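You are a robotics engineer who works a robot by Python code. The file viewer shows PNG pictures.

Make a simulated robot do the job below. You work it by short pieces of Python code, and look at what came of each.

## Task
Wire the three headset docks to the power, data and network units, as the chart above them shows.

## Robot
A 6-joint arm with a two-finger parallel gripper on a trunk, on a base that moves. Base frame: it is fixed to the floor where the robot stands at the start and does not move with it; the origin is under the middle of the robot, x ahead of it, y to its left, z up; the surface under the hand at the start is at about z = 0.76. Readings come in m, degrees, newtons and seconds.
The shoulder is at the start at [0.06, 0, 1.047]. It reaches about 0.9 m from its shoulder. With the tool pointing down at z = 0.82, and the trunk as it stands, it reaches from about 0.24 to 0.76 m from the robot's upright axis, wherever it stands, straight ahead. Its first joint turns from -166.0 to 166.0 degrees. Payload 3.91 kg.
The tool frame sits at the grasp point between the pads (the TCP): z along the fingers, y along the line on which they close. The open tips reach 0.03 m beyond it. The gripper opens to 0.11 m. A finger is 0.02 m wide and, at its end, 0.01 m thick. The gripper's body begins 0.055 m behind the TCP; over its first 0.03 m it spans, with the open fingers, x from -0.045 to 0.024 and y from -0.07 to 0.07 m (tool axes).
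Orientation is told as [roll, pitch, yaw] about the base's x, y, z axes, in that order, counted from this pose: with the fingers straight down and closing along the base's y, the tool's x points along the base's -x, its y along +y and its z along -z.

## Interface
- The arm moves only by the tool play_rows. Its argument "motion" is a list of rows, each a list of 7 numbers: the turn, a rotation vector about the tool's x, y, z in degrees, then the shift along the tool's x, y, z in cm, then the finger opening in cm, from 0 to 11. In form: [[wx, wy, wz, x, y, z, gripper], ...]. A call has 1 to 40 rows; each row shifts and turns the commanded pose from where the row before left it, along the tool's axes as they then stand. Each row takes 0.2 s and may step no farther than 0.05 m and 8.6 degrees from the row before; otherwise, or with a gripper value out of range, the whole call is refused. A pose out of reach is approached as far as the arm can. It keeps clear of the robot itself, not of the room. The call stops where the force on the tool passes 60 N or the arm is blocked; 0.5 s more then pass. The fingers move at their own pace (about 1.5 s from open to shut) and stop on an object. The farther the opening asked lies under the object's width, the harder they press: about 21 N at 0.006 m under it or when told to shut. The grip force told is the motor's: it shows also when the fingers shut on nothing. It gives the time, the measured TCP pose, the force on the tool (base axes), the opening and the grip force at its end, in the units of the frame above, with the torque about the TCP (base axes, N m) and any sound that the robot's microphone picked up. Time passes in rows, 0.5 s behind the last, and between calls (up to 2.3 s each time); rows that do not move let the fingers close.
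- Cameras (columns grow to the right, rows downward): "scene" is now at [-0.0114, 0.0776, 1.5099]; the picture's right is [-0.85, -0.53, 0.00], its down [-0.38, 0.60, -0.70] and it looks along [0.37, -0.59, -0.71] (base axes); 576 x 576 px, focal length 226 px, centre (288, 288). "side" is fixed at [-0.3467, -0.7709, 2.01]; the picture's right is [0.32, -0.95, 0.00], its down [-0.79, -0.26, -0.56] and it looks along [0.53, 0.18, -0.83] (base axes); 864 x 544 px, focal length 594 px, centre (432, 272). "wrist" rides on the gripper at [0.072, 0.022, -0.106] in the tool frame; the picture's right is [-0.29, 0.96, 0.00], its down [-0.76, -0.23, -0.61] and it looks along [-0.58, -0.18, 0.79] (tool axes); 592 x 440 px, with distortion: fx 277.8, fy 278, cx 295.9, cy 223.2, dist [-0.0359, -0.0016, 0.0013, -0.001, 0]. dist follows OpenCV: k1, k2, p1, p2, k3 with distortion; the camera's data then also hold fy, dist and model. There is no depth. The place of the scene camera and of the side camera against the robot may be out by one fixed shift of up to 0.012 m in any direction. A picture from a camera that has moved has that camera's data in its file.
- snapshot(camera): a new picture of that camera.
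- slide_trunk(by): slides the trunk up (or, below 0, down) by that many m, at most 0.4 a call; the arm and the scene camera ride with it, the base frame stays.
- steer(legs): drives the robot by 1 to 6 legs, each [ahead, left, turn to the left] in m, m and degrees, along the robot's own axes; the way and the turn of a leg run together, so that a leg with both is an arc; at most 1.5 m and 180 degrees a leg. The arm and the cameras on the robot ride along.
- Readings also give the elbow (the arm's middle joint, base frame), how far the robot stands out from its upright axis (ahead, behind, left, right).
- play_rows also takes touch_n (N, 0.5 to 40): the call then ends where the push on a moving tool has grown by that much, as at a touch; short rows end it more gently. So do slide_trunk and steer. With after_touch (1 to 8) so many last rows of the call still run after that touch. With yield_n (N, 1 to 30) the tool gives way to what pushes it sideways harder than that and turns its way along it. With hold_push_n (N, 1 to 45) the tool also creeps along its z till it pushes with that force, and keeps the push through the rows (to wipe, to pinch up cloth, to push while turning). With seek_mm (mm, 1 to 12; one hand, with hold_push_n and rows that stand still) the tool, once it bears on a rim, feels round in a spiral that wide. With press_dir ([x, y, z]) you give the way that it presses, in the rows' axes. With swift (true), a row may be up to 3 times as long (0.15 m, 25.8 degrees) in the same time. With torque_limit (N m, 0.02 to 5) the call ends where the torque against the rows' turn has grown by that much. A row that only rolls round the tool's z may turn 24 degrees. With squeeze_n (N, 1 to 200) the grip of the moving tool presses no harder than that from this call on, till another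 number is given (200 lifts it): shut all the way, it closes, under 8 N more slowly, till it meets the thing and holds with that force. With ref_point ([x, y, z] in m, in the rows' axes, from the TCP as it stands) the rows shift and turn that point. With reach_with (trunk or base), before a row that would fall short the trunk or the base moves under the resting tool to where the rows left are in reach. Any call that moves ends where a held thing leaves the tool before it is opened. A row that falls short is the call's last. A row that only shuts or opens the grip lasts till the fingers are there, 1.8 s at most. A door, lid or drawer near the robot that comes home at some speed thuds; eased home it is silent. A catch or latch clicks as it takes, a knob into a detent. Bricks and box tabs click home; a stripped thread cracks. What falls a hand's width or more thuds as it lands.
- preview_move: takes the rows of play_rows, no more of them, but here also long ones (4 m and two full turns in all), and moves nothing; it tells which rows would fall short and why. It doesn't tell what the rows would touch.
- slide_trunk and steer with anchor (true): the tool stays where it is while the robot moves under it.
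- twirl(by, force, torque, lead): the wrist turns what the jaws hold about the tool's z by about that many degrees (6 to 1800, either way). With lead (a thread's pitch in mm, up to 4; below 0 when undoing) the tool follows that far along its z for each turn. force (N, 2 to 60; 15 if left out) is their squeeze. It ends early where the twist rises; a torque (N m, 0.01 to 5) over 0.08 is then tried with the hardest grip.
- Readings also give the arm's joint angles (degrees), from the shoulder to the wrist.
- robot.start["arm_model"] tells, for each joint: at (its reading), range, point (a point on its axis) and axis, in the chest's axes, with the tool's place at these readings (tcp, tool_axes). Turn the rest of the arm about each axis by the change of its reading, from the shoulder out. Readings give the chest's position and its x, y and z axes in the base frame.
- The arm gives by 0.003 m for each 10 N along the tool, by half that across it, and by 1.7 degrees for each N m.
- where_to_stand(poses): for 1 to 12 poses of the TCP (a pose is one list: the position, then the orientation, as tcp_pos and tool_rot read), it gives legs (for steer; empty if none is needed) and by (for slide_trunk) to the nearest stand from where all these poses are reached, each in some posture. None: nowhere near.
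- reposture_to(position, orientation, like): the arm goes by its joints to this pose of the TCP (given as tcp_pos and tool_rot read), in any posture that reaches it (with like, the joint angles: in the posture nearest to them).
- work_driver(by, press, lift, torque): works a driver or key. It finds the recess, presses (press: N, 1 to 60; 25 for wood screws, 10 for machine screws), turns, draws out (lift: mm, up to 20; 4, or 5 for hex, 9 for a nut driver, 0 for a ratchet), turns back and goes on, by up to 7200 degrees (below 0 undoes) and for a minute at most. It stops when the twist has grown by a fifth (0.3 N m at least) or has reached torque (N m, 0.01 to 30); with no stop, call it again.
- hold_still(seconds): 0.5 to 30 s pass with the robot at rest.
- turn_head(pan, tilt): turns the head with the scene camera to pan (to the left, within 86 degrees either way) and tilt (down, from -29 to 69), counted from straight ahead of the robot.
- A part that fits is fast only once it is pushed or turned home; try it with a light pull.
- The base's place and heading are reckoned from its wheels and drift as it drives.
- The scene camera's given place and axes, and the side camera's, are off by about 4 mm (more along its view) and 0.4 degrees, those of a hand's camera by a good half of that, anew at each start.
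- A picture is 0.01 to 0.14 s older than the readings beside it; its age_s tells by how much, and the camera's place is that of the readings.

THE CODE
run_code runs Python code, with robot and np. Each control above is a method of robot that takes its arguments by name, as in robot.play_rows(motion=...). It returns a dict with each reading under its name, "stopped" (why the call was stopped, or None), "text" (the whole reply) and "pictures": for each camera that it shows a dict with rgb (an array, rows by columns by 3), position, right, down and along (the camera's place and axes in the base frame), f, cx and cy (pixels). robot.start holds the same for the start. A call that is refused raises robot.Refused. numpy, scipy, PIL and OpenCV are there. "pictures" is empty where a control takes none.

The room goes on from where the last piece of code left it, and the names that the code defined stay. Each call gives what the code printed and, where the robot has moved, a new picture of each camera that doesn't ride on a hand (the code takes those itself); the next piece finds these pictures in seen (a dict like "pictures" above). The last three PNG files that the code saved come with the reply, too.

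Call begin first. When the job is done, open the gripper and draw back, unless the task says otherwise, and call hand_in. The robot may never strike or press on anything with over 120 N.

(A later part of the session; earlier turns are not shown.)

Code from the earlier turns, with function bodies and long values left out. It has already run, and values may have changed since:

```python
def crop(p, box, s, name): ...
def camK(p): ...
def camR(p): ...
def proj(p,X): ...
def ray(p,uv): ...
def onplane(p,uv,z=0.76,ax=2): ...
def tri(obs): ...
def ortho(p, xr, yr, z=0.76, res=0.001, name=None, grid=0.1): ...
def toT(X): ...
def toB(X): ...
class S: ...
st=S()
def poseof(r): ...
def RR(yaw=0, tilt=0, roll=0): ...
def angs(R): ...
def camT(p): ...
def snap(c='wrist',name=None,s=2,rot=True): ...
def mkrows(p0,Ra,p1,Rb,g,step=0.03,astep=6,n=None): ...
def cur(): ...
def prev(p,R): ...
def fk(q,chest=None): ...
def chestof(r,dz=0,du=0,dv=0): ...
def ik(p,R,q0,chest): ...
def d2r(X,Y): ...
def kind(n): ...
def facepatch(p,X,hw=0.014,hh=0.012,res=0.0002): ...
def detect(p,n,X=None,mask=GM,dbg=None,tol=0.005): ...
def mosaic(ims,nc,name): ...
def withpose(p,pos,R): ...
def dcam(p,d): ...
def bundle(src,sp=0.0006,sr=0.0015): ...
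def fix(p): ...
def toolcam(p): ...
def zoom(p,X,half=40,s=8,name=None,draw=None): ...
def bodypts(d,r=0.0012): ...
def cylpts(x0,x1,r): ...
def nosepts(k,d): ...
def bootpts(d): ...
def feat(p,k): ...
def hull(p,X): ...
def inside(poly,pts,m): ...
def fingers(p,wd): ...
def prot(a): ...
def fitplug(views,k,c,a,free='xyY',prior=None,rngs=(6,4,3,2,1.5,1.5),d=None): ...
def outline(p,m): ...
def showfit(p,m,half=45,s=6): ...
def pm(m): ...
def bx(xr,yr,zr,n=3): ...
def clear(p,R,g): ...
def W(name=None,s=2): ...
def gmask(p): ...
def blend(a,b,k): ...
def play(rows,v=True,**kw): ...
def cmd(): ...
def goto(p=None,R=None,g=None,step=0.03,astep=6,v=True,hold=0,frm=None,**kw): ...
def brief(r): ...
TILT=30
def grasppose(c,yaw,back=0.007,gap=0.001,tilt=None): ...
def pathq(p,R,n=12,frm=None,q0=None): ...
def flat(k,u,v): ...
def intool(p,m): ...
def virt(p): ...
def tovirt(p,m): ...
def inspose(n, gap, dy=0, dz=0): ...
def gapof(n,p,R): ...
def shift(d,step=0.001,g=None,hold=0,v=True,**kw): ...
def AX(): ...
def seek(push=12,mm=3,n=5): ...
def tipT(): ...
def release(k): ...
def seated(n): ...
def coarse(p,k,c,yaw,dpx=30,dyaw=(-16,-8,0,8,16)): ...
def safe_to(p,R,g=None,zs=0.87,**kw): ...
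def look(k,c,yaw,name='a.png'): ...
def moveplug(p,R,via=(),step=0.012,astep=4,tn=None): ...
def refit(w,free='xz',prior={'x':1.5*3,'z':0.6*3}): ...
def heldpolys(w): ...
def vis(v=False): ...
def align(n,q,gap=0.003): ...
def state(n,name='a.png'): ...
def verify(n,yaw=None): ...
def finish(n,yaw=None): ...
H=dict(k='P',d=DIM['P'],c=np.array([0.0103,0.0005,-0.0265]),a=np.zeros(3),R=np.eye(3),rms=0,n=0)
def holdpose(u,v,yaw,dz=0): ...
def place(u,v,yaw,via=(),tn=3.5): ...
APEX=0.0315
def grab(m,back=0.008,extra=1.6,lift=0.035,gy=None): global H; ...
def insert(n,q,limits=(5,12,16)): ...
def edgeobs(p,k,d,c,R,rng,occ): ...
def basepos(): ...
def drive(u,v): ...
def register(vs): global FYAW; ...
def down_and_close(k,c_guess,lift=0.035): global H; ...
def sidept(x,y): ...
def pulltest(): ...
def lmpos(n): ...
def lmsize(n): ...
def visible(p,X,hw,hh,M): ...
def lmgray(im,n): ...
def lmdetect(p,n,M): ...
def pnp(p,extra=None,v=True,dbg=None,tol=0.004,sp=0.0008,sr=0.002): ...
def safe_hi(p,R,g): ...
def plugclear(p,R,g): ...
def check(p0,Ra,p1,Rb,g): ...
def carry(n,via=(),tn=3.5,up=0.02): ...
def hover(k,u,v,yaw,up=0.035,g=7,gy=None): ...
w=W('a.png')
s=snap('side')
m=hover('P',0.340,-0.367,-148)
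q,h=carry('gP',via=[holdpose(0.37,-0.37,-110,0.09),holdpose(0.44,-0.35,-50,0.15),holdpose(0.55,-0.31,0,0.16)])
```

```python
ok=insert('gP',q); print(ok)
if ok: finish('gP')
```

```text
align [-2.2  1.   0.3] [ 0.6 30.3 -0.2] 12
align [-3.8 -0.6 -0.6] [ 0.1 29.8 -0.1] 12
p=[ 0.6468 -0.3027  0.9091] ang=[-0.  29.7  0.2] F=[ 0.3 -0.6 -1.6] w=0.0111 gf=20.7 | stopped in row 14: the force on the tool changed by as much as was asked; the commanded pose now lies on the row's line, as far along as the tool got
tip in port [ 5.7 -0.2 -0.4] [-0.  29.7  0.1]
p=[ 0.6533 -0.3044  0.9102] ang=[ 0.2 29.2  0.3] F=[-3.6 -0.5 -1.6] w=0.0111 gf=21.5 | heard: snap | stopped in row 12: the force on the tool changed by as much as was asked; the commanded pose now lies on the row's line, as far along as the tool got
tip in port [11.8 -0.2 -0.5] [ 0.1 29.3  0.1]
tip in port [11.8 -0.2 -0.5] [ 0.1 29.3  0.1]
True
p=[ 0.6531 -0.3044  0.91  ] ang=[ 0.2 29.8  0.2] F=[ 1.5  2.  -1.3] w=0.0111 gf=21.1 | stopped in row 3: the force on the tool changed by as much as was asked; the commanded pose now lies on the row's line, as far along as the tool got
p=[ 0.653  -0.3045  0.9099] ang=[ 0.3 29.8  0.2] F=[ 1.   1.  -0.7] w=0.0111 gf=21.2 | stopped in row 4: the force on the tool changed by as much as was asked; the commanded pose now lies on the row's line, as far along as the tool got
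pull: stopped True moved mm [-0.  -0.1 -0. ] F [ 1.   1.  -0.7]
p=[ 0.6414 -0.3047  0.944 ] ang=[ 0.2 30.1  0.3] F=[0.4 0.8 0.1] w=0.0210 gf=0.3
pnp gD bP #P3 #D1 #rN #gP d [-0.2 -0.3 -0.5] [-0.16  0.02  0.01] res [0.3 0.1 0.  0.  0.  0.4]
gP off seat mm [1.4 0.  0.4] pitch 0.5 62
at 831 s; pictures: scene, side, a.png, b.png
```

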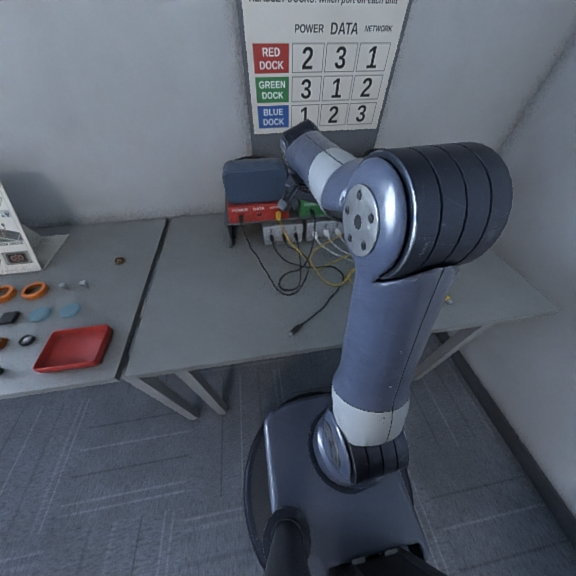

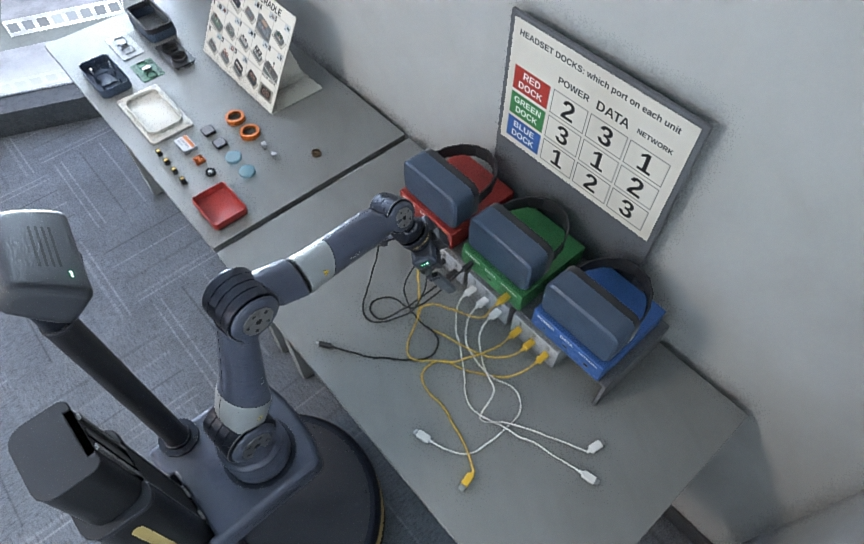

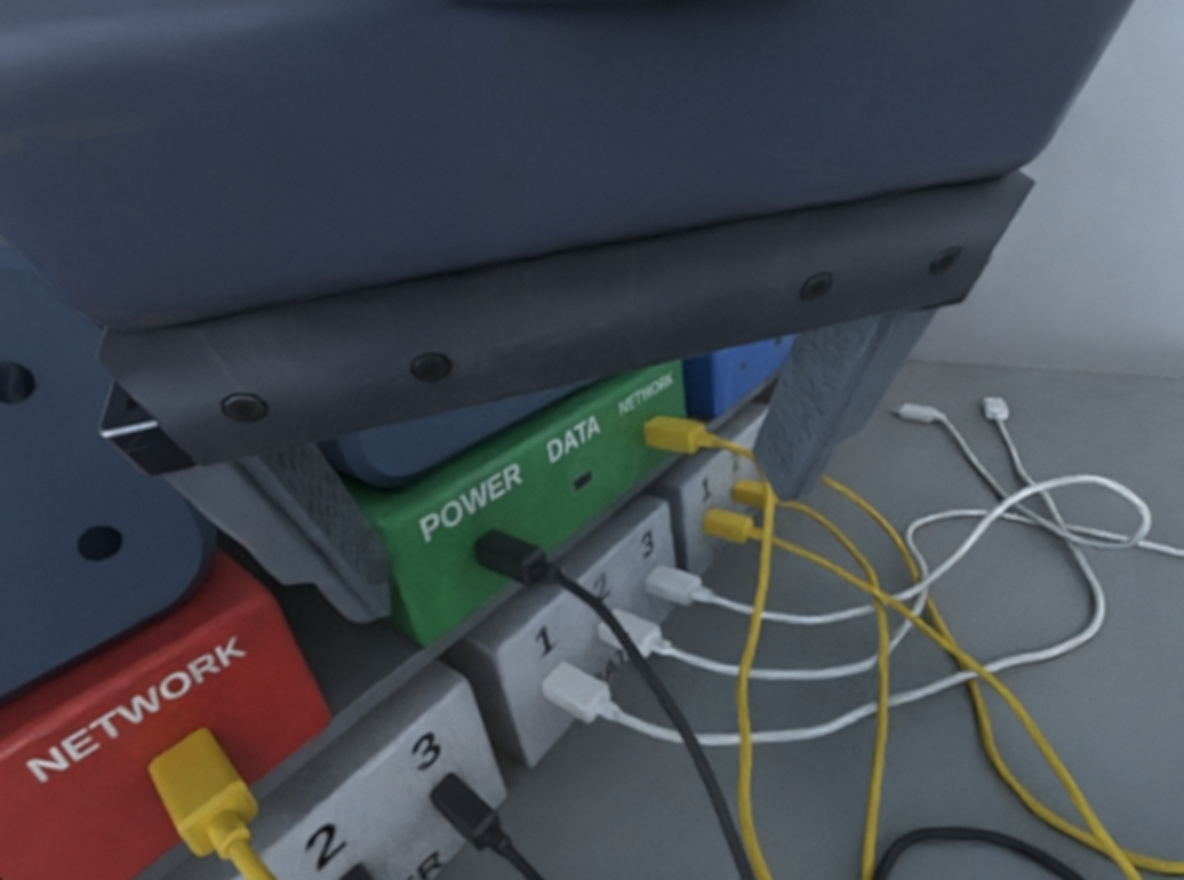

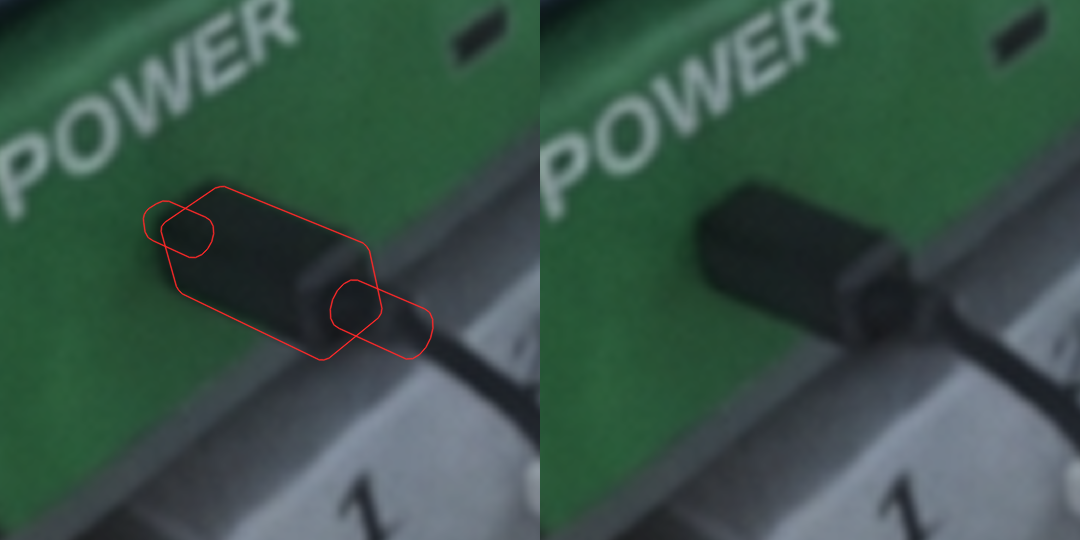

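```python
print(st.r['joint angles'])
p0,R0=cmd(); fr=(p0,R0); q=None
for yaw in (0,60,120,150,170,180,190,200):
    x=np.array([0.35,-0.25,0.86]); Rx=RR(yaw,30); Q=pathq(x,Rx,6,fr,q); q=Q[-1,:7]; fr=(x,Rx); print(yaw,Q[-1].round(0))
fr=(p0,R0); q=None
for yaw in (0,-60,-120,-150,-170,-180,-190,-200):
    x=np.array([0.35,-0.25,0.86]); Rx=RR(yaw,30); Q=pathq(x,Rx,6,fr,q); q=Q[-1,:7]; fr=(x,Rx); print(yaw,Q[-1].round(0))
```

```text
[-3.4, 22.8, 0.0, 71.1, -21.0, 63.9, 45.8]
0 [-33. -18.   0. 138. -71.  46. 121.   0.]
60 [ 35. -10.   0. 133.  68.  60. -92.   0.]
120 [  28.   17.    0.  107.   43.   96. -118.    0.]
150 [  18.   25.    0.   96.   29.  109. -130.    0.]
170 [  11.   29.    0.   90.   19.  115. -140.    0.]
180 [   7.   30.    0.   88.   14.  117. -145.    0.]
190 [   3.   31.    0.   87.    8.  118. -151.    0.]
200 [  -1.   31.    0.   87.    2.  119. -158.    0.]
0 [-33. -18.   0. 138. -71.  46. 121.   0.]
-60 [-36.  13.   0. 113. -48.  90. 154.   0.]
-120 [-16.  28.   0.  91. -21. 114. 179.   0.]
-150 [ -5.  31.   0.  87.  -4. 119. 196.   0.]
-170 [  3.  31.   0.  87.   8. 118. 209.   0.]
-180 [  7.  30.   0.  88.  14. 117. 215.   0.]
-190 [ 11.  29.   0.  90.  19. 115. 220.   0.]
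-200 [ 14.  27.   0.  93.  24. 112. 225.   0.]
at 831 s; pictures: none, as the robot has not moved
```

```python
m=hover('P',0.325,-0.194,121,gy=-59); pm(m)
```

```text
Traceback (most recent call last):
  File "code88", line 1, in <module>
    m=hover('P',0.325,-0.194,121,gy=-59); pm(m)
  File "code71", line 3, in hover
    c=flat(k,u,v); gp,gR=grasppose(c,yaw if gy is None else gy,0.009); safe_to(gp+[0,0,up],gR,g=g,zs=0.95); play([[0,0,0,0,0,0,g]],v=False)
                                                                       ~~~~~~~^^^^^^^^^^^^^^^^^^^^^^^^^^^^
  File "code30", line 26, in safe_to
    if Q[:,7].max()>0.05 or Q[:,5].min()<6 or Q[:,5].max()>114 or np.abs(Q[:,6]).max()>171: raise Exception('path %s %s'%(x,Q.round(0)))
                                                                                            ^^^^^^^^^^^^^^^^^^^^^^^^^^^^^^^^^^^^^^^^^^^^
Exception: path [ 0.3132 -0.1673  0.95  ] [[-41.  24.   0. 113. -91. 107. 155.   0.]
 [-45.  27.   0. 112. -85. 115. 157.   0.]
 [-47.  29.   0. 111. -80. 123. 159.   0.]
 [-50.  31.   0. 110. -74. 130. 162.   0.]
 [-51.  33.   0. 108. -67. 137. 166.   0.]]
at 831 s; pictures: none, as the robot has not moved
```

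```python
print(APEX,TILT)
def tryway(way):
    fr=cmd(); q=None
    for x,Rx in way:
        x=np.array(x,float); Q=pathq(x,Rx,8,fr,q); q=Q[-1,:7]; fr=(x,Rx); print(x,angs(Rx).round(0),Q[-1].round(0),'j5 %.0f..%.0f j7max %.0f j4max %.0f elbow %.0f err %.2f'%(Q[:,5].min(),Q[:,5].max(),np.abs(Q[:,6]).max(),np.abs(Q[:,4]).max(),Q[:,3].max(),Q[:,7].max()))
tryway([([0.50,-0.28,0.96],RR(-20,20)),([0.40,-0.24,0.92],RR(-40,0)),([0.325,-0.194,0.83],RR(-59,0)),([0.325,-0.194,0.79],RR(-59,0)),([0.31,-0.29,0.82],RR(-5,0)),([0.325,-0.39,0.79],RR(45,0))])
```

```text
0.0315 30
[ 0.5  -0.28  0.96] [-29.  76. -14.] [-15.   5.   0.  96. -47.  60.  92.   0.] j5 58..61 j7max 92 j4max 47 elbow 96 err 0.00
[ 0.4  -0.24  0.92] [-44.  55. -17.] [-22.   5.   0.  97. -30.  84. 103.   0.] j5 64..84 j7max 103 j4max 45 elbow 97 err 0.00
[ 0.325 -0.194  0.83 ] [-63.  55. -17.] [-33.   9.   0. 109. -23.  82. 136.   0.] j5 82..84 j7max 136 j4max 29 elbow 109 err 0.00
[ 0.325 -0.194  0.79 ] [-63.  55. -17.] [-33.  14.   0. 112. -24.  75. 139.   0.] j5 75..81 j7max 139 j4max 24 elbow 112 err 0.00
[ 0.31 -0.29  0.82] [ -9.  55. -17.] [-14. -16.   0. 131. -32.  51.  73.   0.] j5 51..73 j7max 133 j4max 35 elbow 131 err 0.00
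[ 0.325 -0.39   0.79 ] [ 41.  55. -17.] [ 45.  -3.   0. 129.  37.  41. -79.   0.] j5 31..44 j7max 79 j4max 37 elbow 135 err 0.00
at 831 s; pictures: none, as the robot has not moved
```

```python
import types,dis
G=globals(); used={}
def names(co):
    s={i.argval for i in dis.get_instructions(co) if i.opname=='LOAD_GLOBAL'}
    for c_ in co.co_consts:
        if isinstance(c_,types.CodeType): s|=names(c_)
    return s
for n_,f_ in list(G.items()):
    if isinstance(f_,types.FunctionType) and f_.__code__.co_filename.startswith('code'):
        for g_ in names(f_.__code__):
            if g_ in G and not callable(G[g_]) and not isinstance(G[g_],types.ModuleType): used.setdefault(g_,[]).append(n_)
for k_,v_ in used.items(): print(k_,v_[:6])
```

```text
st ['snap', 'play', 'cur', 'goto', 'prev', 'W']
robot ['snap', 'play', 'prev', 'drive']
RT ['toT', 'toB', 'poseof', 'chestof']
R0 ['poseof', 'RR', 'angs']
AM ['fk']
JI ['ik']
SZ ['detect', 'carry']
PORT ['detect', 'bundle', 'pnp', 'inspose', 'gapof', 'seated']
HER ['bundle', 'fix']
OBS ['bundle']
V ['bundle']
HEp ['bundle', 'fix']
keys ['bundle']
CR ['fix', 'toolcam', 'pnp', 'virt']
CP ['fix', 'toolcam', 'pnp', 'virt']
SPH ['bodypts']
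CUB ['bodypts', 'nosepts']
BODYPOLY ['fitplug', 'gmask']
DIM ['fitplug', 'flat', 'release', 'seated', 'coarse', 'grab']
FACE ['clear', 'verify', 'register', 'f']
ZT ['clear', 'grasppose', 'flat', 'grab', 'holdpose', 'down_and_close']
HAND ['clear']
USED ['pnp', 'finish', 'register', 'plugclear', 'f']
TILT ['grasppose', 'virt', 'tovirt', 'inspose', 'gapof', 'tipT']
H ['inspose', 'gapof', 'tipT', 'grab', 'refit', 'heldpolys']
FYAW ['inspose', 'AX', 'seated', 'register', 'f']
APEX ['grab', 'down_and_close']
sd ['sidept']
LM ['lmdetect']
BOXES ['plugclear']
at 831 s; pictures: none, as the robot has not moved
```

```python
R0=np.diag([-1.,1.,-1.])
print(cur()[0],angs(cur()[1]).round(1),angs(cmd()[1]).round(1), st.r['tool_rot'])
print('ik check',np.round(pathq(*cur(),2)[-1],1),st.r['joint angles'])
tryway([([0.50,-0.28,0.96],RR(-20,20)),([0.40,-0.24,0.92],RR(-40,0)),([0.325,-0.194,0.83],RR(-59,0)),([0.325,-0.194,0.79],RR(-59,0)),([0.31,-0.29,0.82],RR(-5,0)),([0.325,-0.39,0.79],RR(45,0))])
print()
tryway([([0.50,-0.28,0.96],RR(-20,30)),([0.40,-0.24,0.92],RR(-40,30)),([0.325,-0.194,0.83],RR(-59,30)),([0.325,-0.194,0.79],RR(-59,30)),([0.31,-0.29,0.82],RR(-5,30)),([0.325,-0.39,0.79],RR(45,30))])
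print()
tryway([([0.50,-0.28,0.96],RR(30,30)),([0.40,-0.24,0.92],RR(90,30)),([0.325,-0.194,0.79],RR(120,30)),([0.325,-0.25,0.82],RR(160,30)),([0.325,-0.3,0.82],RR(190,30)),([0.325,-0.39,0.79],RR(225,30))])
```

```text
[ 0.6047 -0.288   0.9447] [-35.4  30.    0. ] [-35.1  30.   -0. ] [0.0, -30.0, -65.4]
ik check [ -3.5  22.9   0.   71.  -21.1  64.   46.    0. ] [-3.4, 22.8, 0.0, 71.1, -21.0, 63.9, 45.8]
[ 0.5  -0.28  0.96] [-20.  20.   0.] [-0.  8.  0. 83. -8. 70. 23.  0.] j5 64..70 j7max 42 j4max 19 elbow 83 err 0.00
[ 0.4  -0.24  0.92] [-40.  -0.   0.] [-3.  4.  0. 93. -0. 83. 45.  0.] j5 72..83 j7max 45 j4max 7 elbow 93 err 0.00
[ 0.325 -0.194  0.83 ] [-59.  -0.   0.] [-15.  -1.   0. 114.  -0.  68.  75.   0.] j5 68..81 j7max 75 j4max 0 elbow 114 err 0.00
[ 0.325 -0.194  0.79 ] [-59.  -0.   0.] [-15.   3.   0. 118.  -0.  59.  75.   0.] j5 59..66 j7max 75 j4max 0 elbow 118 err 0.00
[ 0.31 -0.29  0.82] [-5. -0.  0.] [  7.  -5.   0. 119.  -0.  66.  -1.   0.] j5 60..66 j7max 65 j4max 0 elbow 119 err 0.00
[ 0.325 -0.39   0.79 ] [45. -0.  0.] [ 28.   5.   0. 115.  -0.  59. -71.   0.] j5 59..65 j7max 71 j4max 0 elbow 118 err 0.00

[ 0.5  -0.28  0.96] [-20.  30.   0.] [ -2.   4.   0.  90. -14.  59.  28.   0.] j5 59..62 j7max 44 j4max 20 elbow 90 err 0.00
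[ 0.4  -0.24  0.92] [-40.  30.   0.] [-19.  -5.   0. 106. -28.  67.  69.   0.] j5 59..67 j7max 69 j4max 28 elbow 106 err 0.00
[ 0.325 -0.194  0.83 ] [-59.  30.   0.] [-38.   0.   0. 118. -32.  70. 112.   0.] j5 67..70 j7max 112 j4max 32 elbow 118 err 0.00
[ 0.325 -0.194  0.79 ] [-59.  30.   0.] [-38.   5.   0. 122. -34.  62. 117.   0.] j5 62..69 j7max 117 j4max 34 elbow 122 err 0.00
[ 0.31 -0.29  0.82] [-5. 30.  0.] [  7. -22.   0. 135.   1.  38.  -1.   0.] j5 38..59 j7max 109 j4max 37 elbow 135 err 0.00
[ 0.325 -0.39   0.79 ] [45. 30.  0.] [  49.    7.    0.  120.   35.   60. -113.    0.] j5 38..60 j7max 113 j4max 37 elbow 135 err 0.00

[ 0.5  -0.28  0.96] [30. 30.  0.] [ 12.   6.   0.  88.  21.  64. -47.   0.] j5 55..64 j7max 47 j4max 21 elbow 88 err 0.00
[ 0.4  -0.24  0.92] [90. 30.  0.] [  15.    6.    0.   95.   29.   87. -107.    0.] j5 67..87 j7max 107 j4max 30 elbow 95 err 0.00
[ 0.325 -0.194  0.79 ] [120.  30.   0.] [   4.   12.    0.  114.   26.   73. -135.    0.] j5 73..85 j7max 135 j4max 29 elbow 114 err 0.00
[ 0.325 -0.25   0.82 ] [160.  30.   0.] [   4.   15.    0.  104.    8.   90. -165.    0.] j5 76..90 j7max 165 j4max 24 elbow 112 err 0.00
[ 0.325 -0.3    0.82 ] [-170.   30.    0.] [   4.   16.    0.  103.   -6.   90. -191.    0.] j5 90..91 j7max 191 j4max 6 elbow 103 err 0.00
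[ 0.325 -0.39   0.79 ] [-135.   30.    0.] [  10.   16.    0.  110.  -25.   75. -223.    0.] j5 75..89 j7max 223 j4max 25 elbow 110 err 0.00
at 831 s; pictures: none, as the robot has not moved
```

```python
m=hover('P',0.325,-0.194,121,gy=-59); pm(m)
```

```text
P c [ 0.3249 -0.1937  0.7655] a [125.   0.   0.] dim [28. 11. 11.] rms 0.64 n 70
P c [ 0.3249 -0.1937  0.7655] a [125.   0.   0.] dim [28. 11. 11.] rms 0.64 n 70
at 836 s; pictures: scene, side, a.png, b.png
```

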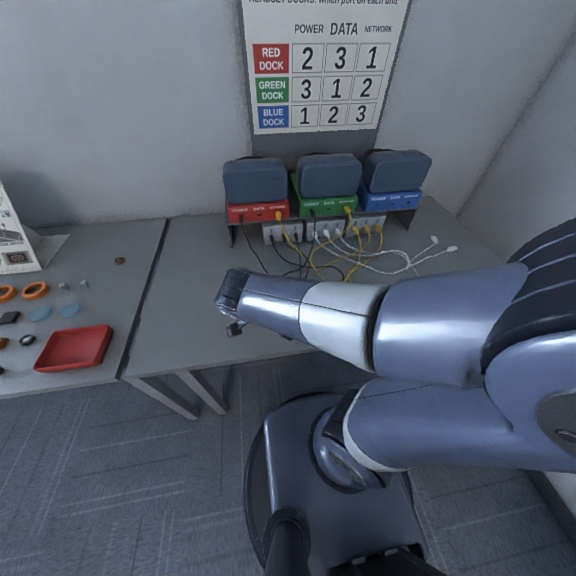

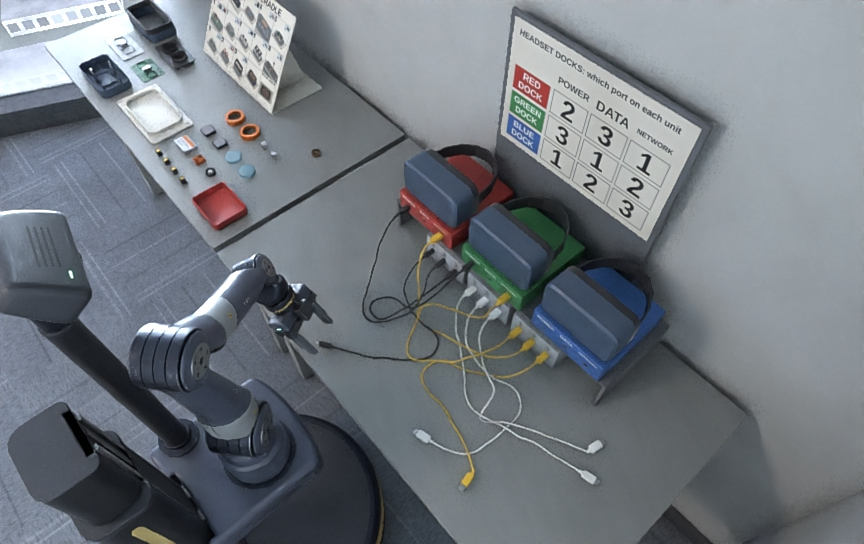

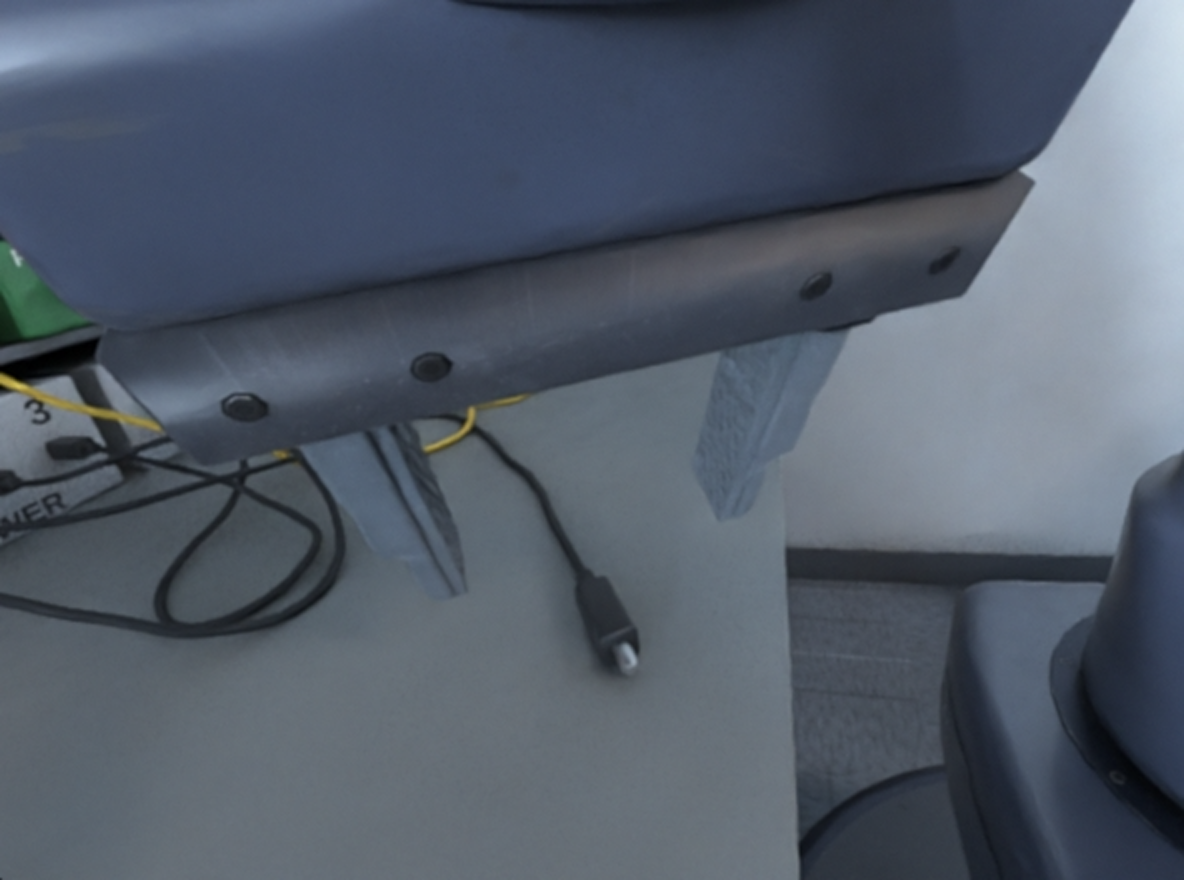

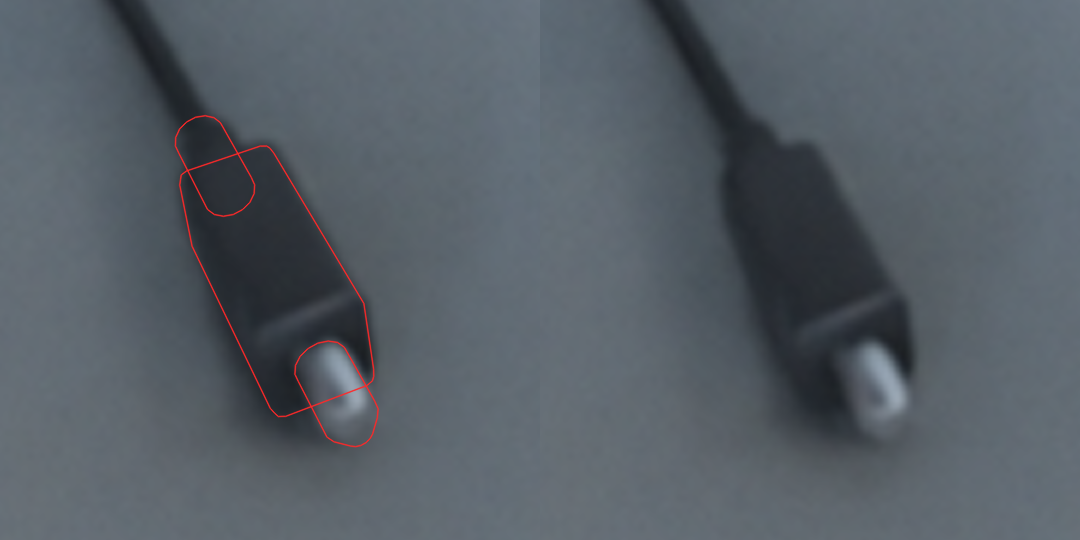

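```python
grab(m,back=0.005,gy=m['a'][0]-180,lift=0.02); print(H['c'])
w=place(0.335,-0.39,45,via=[holdpose(0.33,-0.25,-25,0.02),holdpose(0.33,-0.32,10,0.02)])
```

```text
p=[ 0.3181 -0.1845  0.7915] ang=[-55.1  29.9   0. ] F=[ 0.6 -1.3  1.3] w=0.0269 gf=0.0 | stopped in row 11: the force on the tool changed by as much as was asked; the commanded pose now lies on the row's line, as far along as the tool got
P c [ 0.0128 -0.     -0.026 ] a [-178.3    0.     0. ] dim [28. 11. 11.] rms 0.32 n 49
p=[ 0.3177 -0.1843  0.7915] ang=[-55.1  30.1  -0.1] F=[-0.6  0.2  1.1] w=0.0112 gf=21.3 | mean force: [-0.46, -0.12, 1.17]
inhand [-1.6  0.   0.6] P c [ 0.0113  0.0005 -0.0254] a [0. 0. 0.] dim [28. 11. 11.] rms 0.31 n 14
z 0.7914
[ 0.0128  0.0005 -0.026 ]
p=[ 0.318  -0.2472  0.8105] ang=[-23.4  30.1   0. ] F=[-0.6  0.6 -0.2] w=0.0112 gf=20.8 | out of reach, approached as far as the arm can: row 1 (row 1: the arm would meet the robot's body; short by 0.006 m and 2.0 degrees)
Traceback (most recent call last):
  File "code37", line 10, in place
    p,R=holdpose(u,v,yaw); moveplug(p+[0,0,0.012],R,via,tn=tn)
                           ~~~~~~~~^^^^^^^^^^^^^^^^^^^^^^^^^^^
  File "code32", line 6, in moveplug
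    r=goto(x,Rx,step=step,astep=astep,v=False,**({'touch_n':tn} if tn else {}))
  File "code22", line 25, in goto
    r=play(rows[i:i+40],v,**kw)
  File "code22", line 17, in play
    if short: raise Exception('fell short')
              ^^^^^^^^^^^^^^^^^^^^^^^^^^^^^
Exception: fell short
at 847 s; pictures: scene, side, b.png, c.png
```

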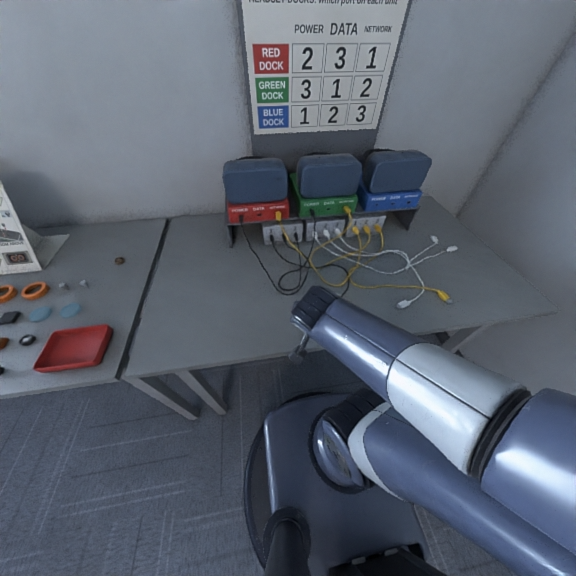

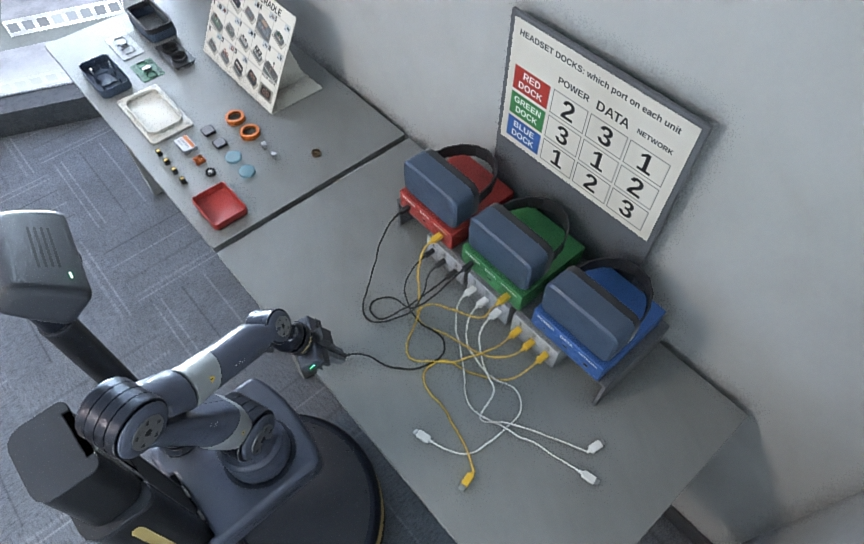

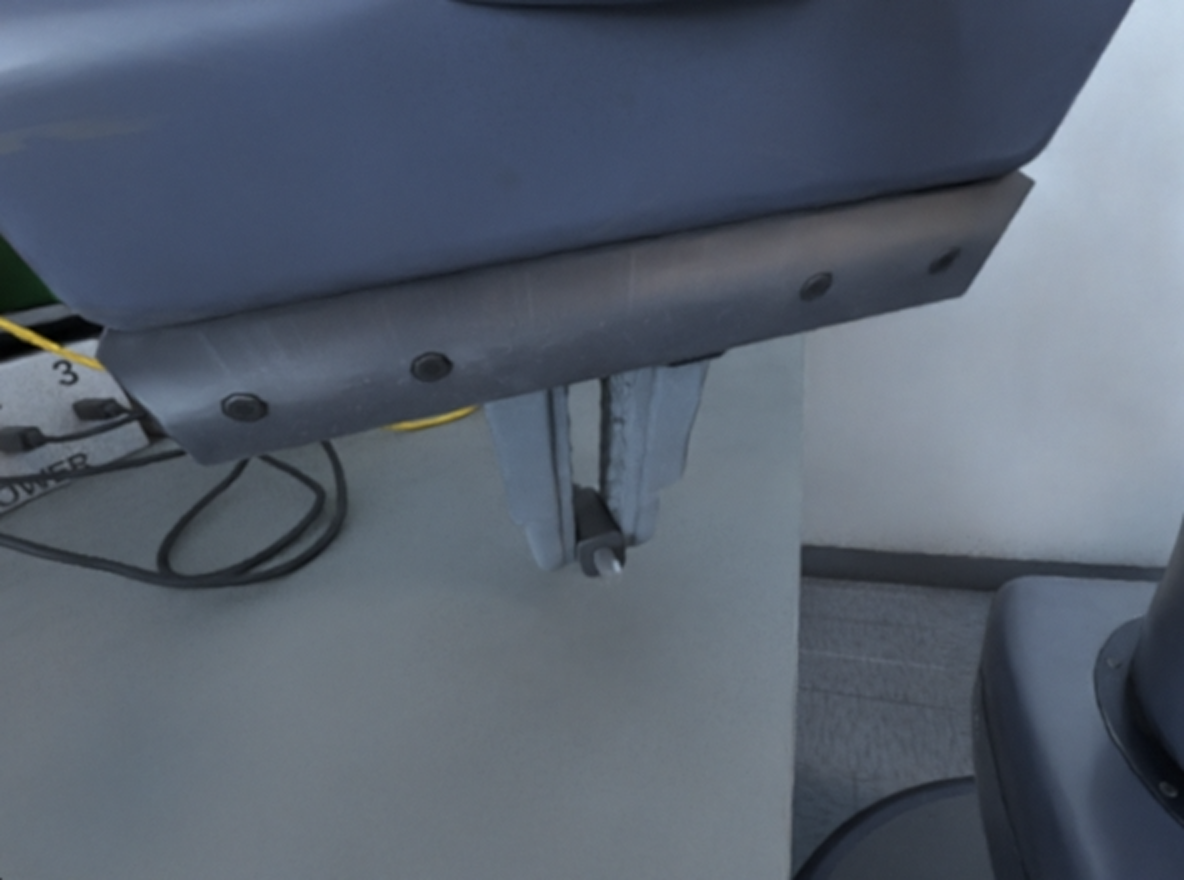

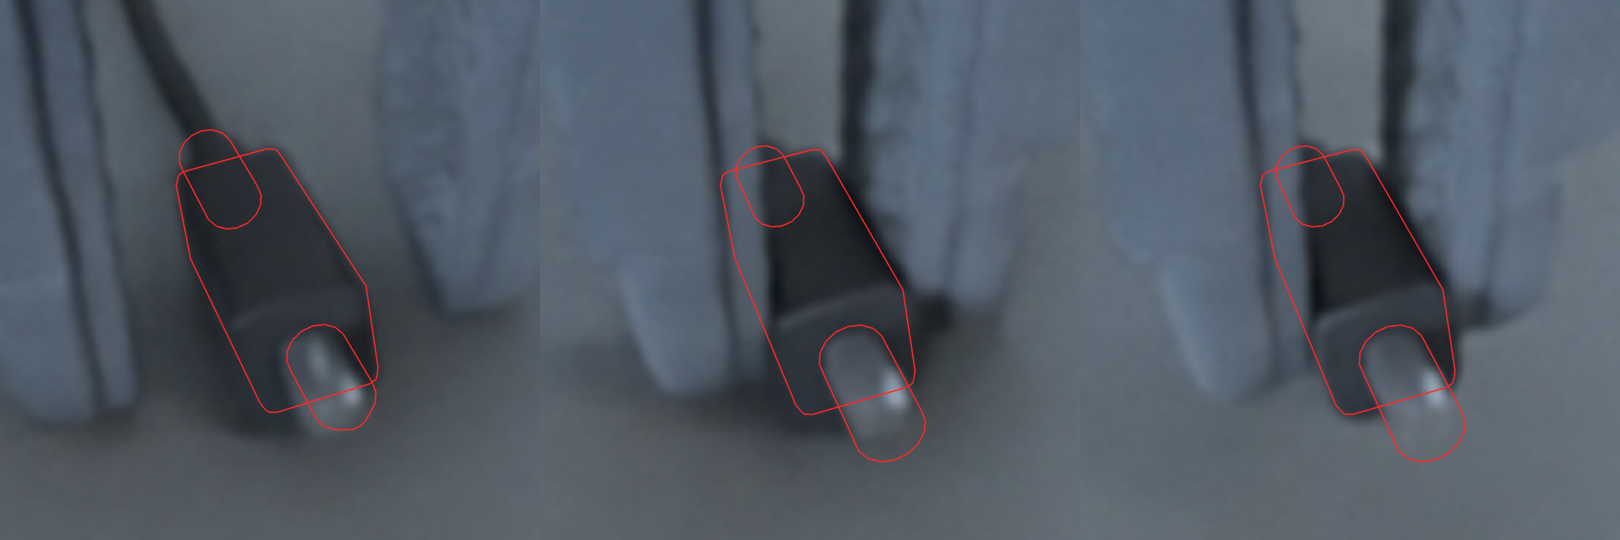

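```python
print(st.cmd is None, cur()[0], st.r['joint angles'])
st.cmd=None
pe,Re=holdpose(0.345,-0.40,48)
WAY=[(np.array([0.335,-0.25,0.825]),RR(-23,12)),(np.array([0.335,-0.32,0.825]),RR(10,10)),(np.array([0.337,-0.40,0.82]),RR(48,15)),(pe+[0,0,0.012],Re)]
tryway(WAY)
rows=[]; a_=cmd()
for x_,R_ in WAY: rows+=mkrows(a_[0],a_[1],x_,R_,0,0.03,7); a_=(x_,R_)
print(len(rows)); print(robot.preview_move(motion=rows)['text'])
```

```text
False [ 0.318  -0.2472  0.8105] [-20.3, -15.2, 0.0, 132.9, -30.6, 44.3, 63.9]
[ 0.335 -0.25   0.825] [-23.  12.   0.] [ -7.  -7.   0. 120.  -8.  57.  35.   0.] j5 45..57 j7max 59 j4max 26 elbow 131 err 0.00
[ 0.335 -0.32   0.825] [10. 10.  0.] [ 16.  -5.   0. 119.   5.  58. -27.   0.] j5 56..58 j7max 27 j4max 6 elbow 120 err 0.00
[ 0.337 -0.4    0.82 ] [48. 15.  0.] [ 39.   4.   0. 112.  17.  64. -93.   0.] j5 58..64 j7max 93 j4max 17 elbow 118 err 0.00
[ 0.3368 -0.4099  0.8035] [48. 30.  0.] [  50.    9.    0.  114.   33.   64. -113.    0.] j5 63..64 j7max 113 j4max 33 elbow 114 err 0.00
17
every row is in reach
at 847 s; pictures: scene, side
```

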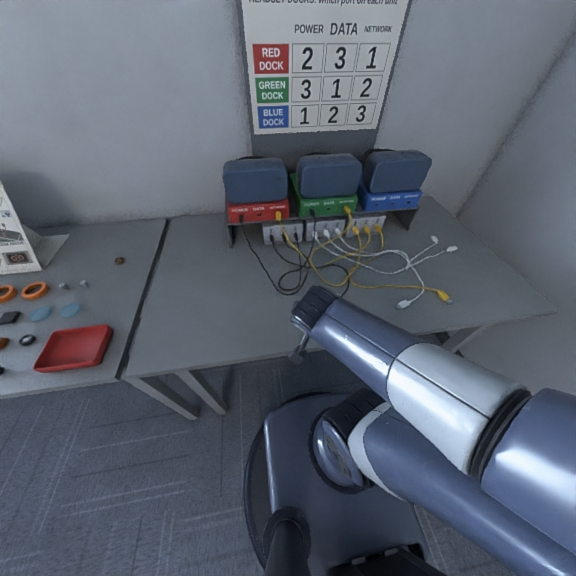

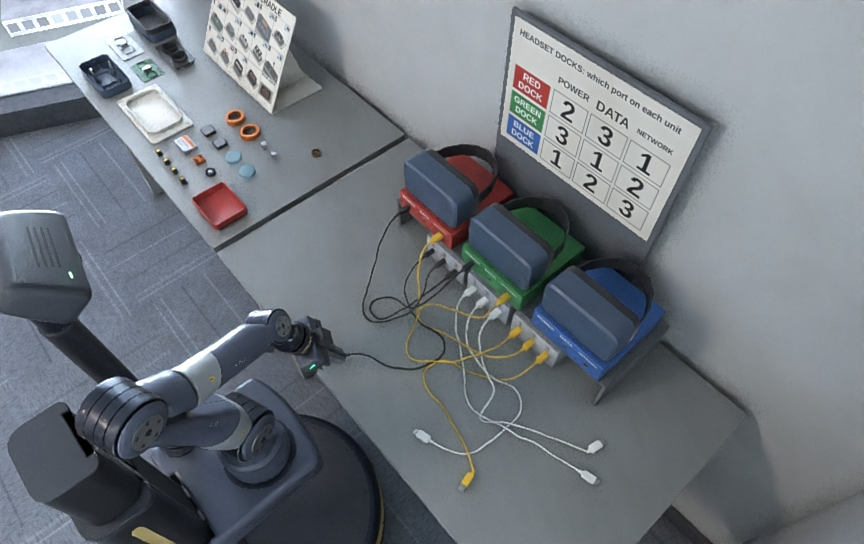

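```python
w=place(0.345,-0.40,48,via=WAY[:3])
s=snap('side'); o=ortho(s,(0.26,0.72),(-0.85,-0.02),z=0.763,res=0.0007,name='c.png',grid=0.05)
```

```text
p=[ 0.337  -0.4103  0.8308] ang=[47.9 30.   0. ] F=[-0.7 -1.1 -0.6] w=0.0269 gf=0.0
at 861 s; pictures: scene, side, a.png, c.png
```

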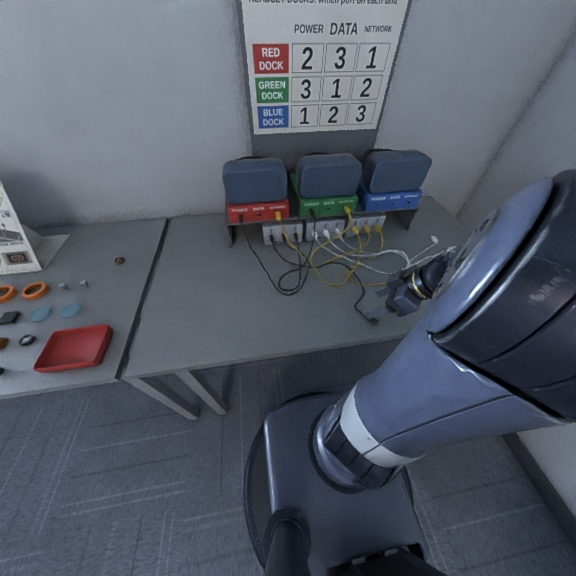

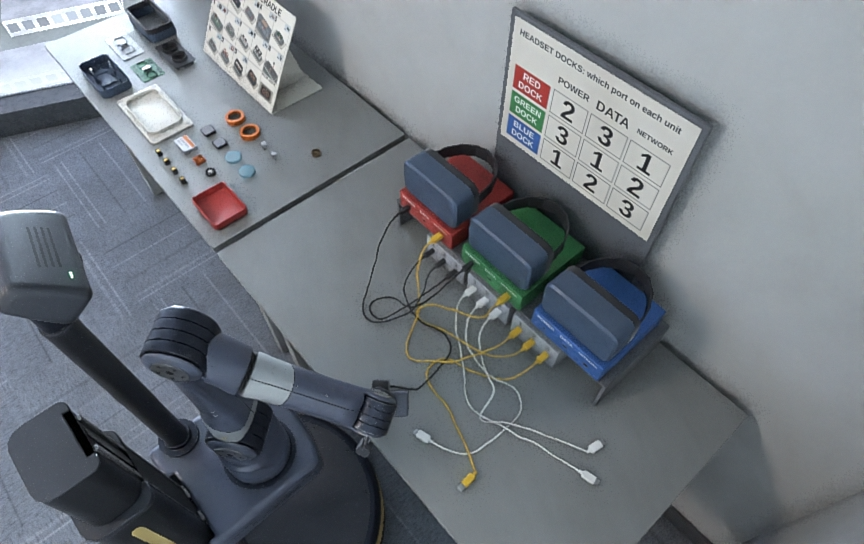

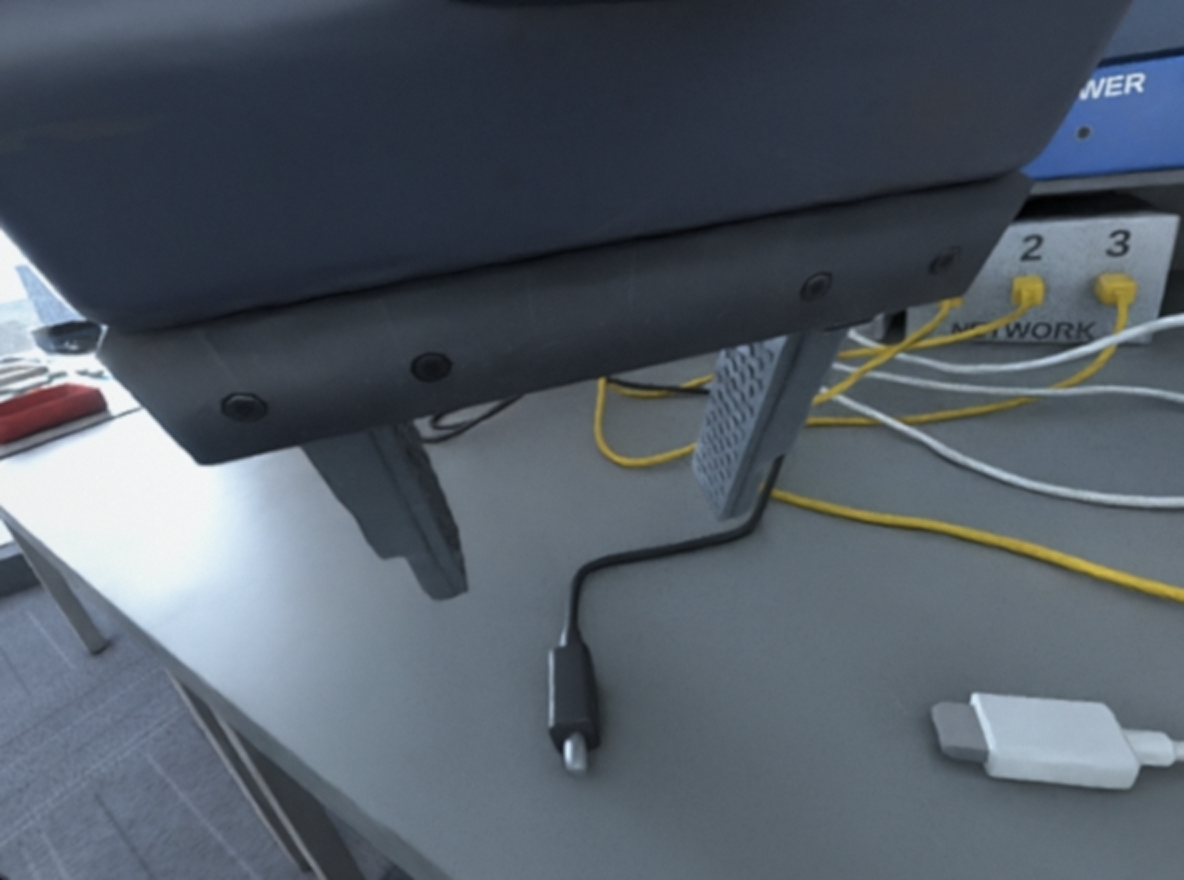

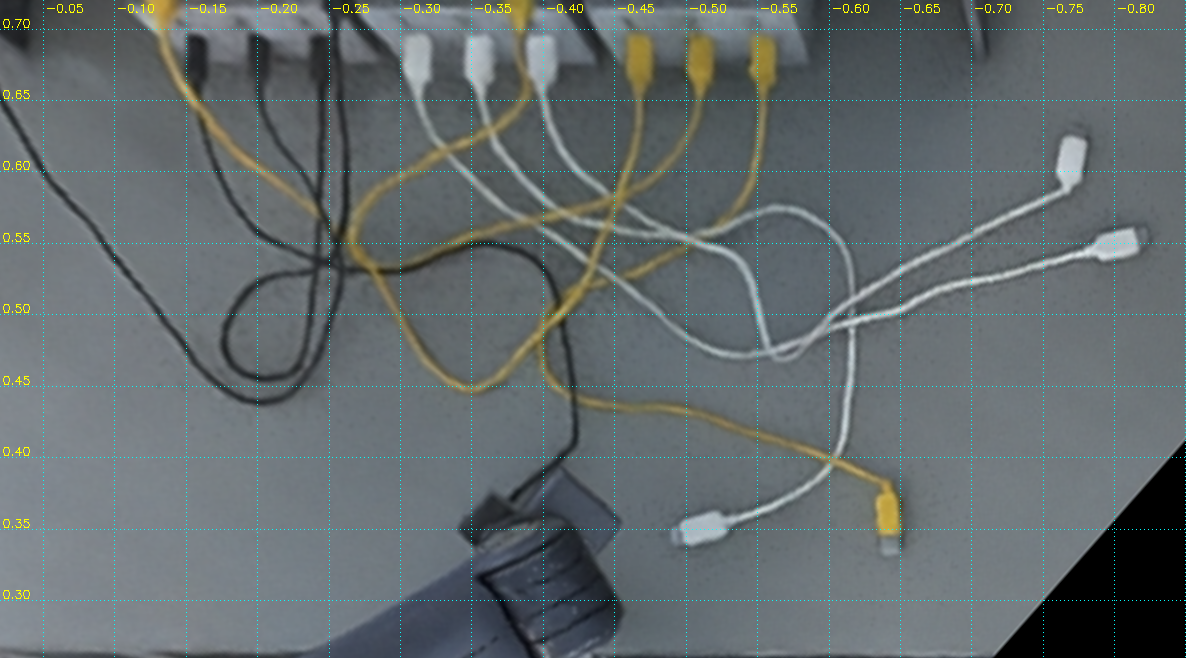

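```python
w,m=look('P',flat('P',0.342,-0.403),-148)
goto([0.38,-0.41,0.90],RR(45,20),g=7,v=False); goto([0.47,-0.39,0.95],RR(0,25),v=False); goto([0.45,-0.39,0.95],RR(-70,30),v=False)
m=hover('P',m['c'][0],m['c'][1],m['a'][0]); print(st.r['joint angles'])
```

```text
P c [ 0.3214 -0.4049  0.7655] a [-143.5    0.     0. ] dim [28. 11. 11.] rms 0.61 n 85
P c [ 0.3221 -0.4028  0.7655] a [-142.1    0.     0. ] dim [28. 11. 11.] rms 0.71 n 78
[12.9, 14.6, 0.0, 103.1, -22.0, 83.8, 138.7]
at 873 s; pictures: scene, side, a.png, b.png
```

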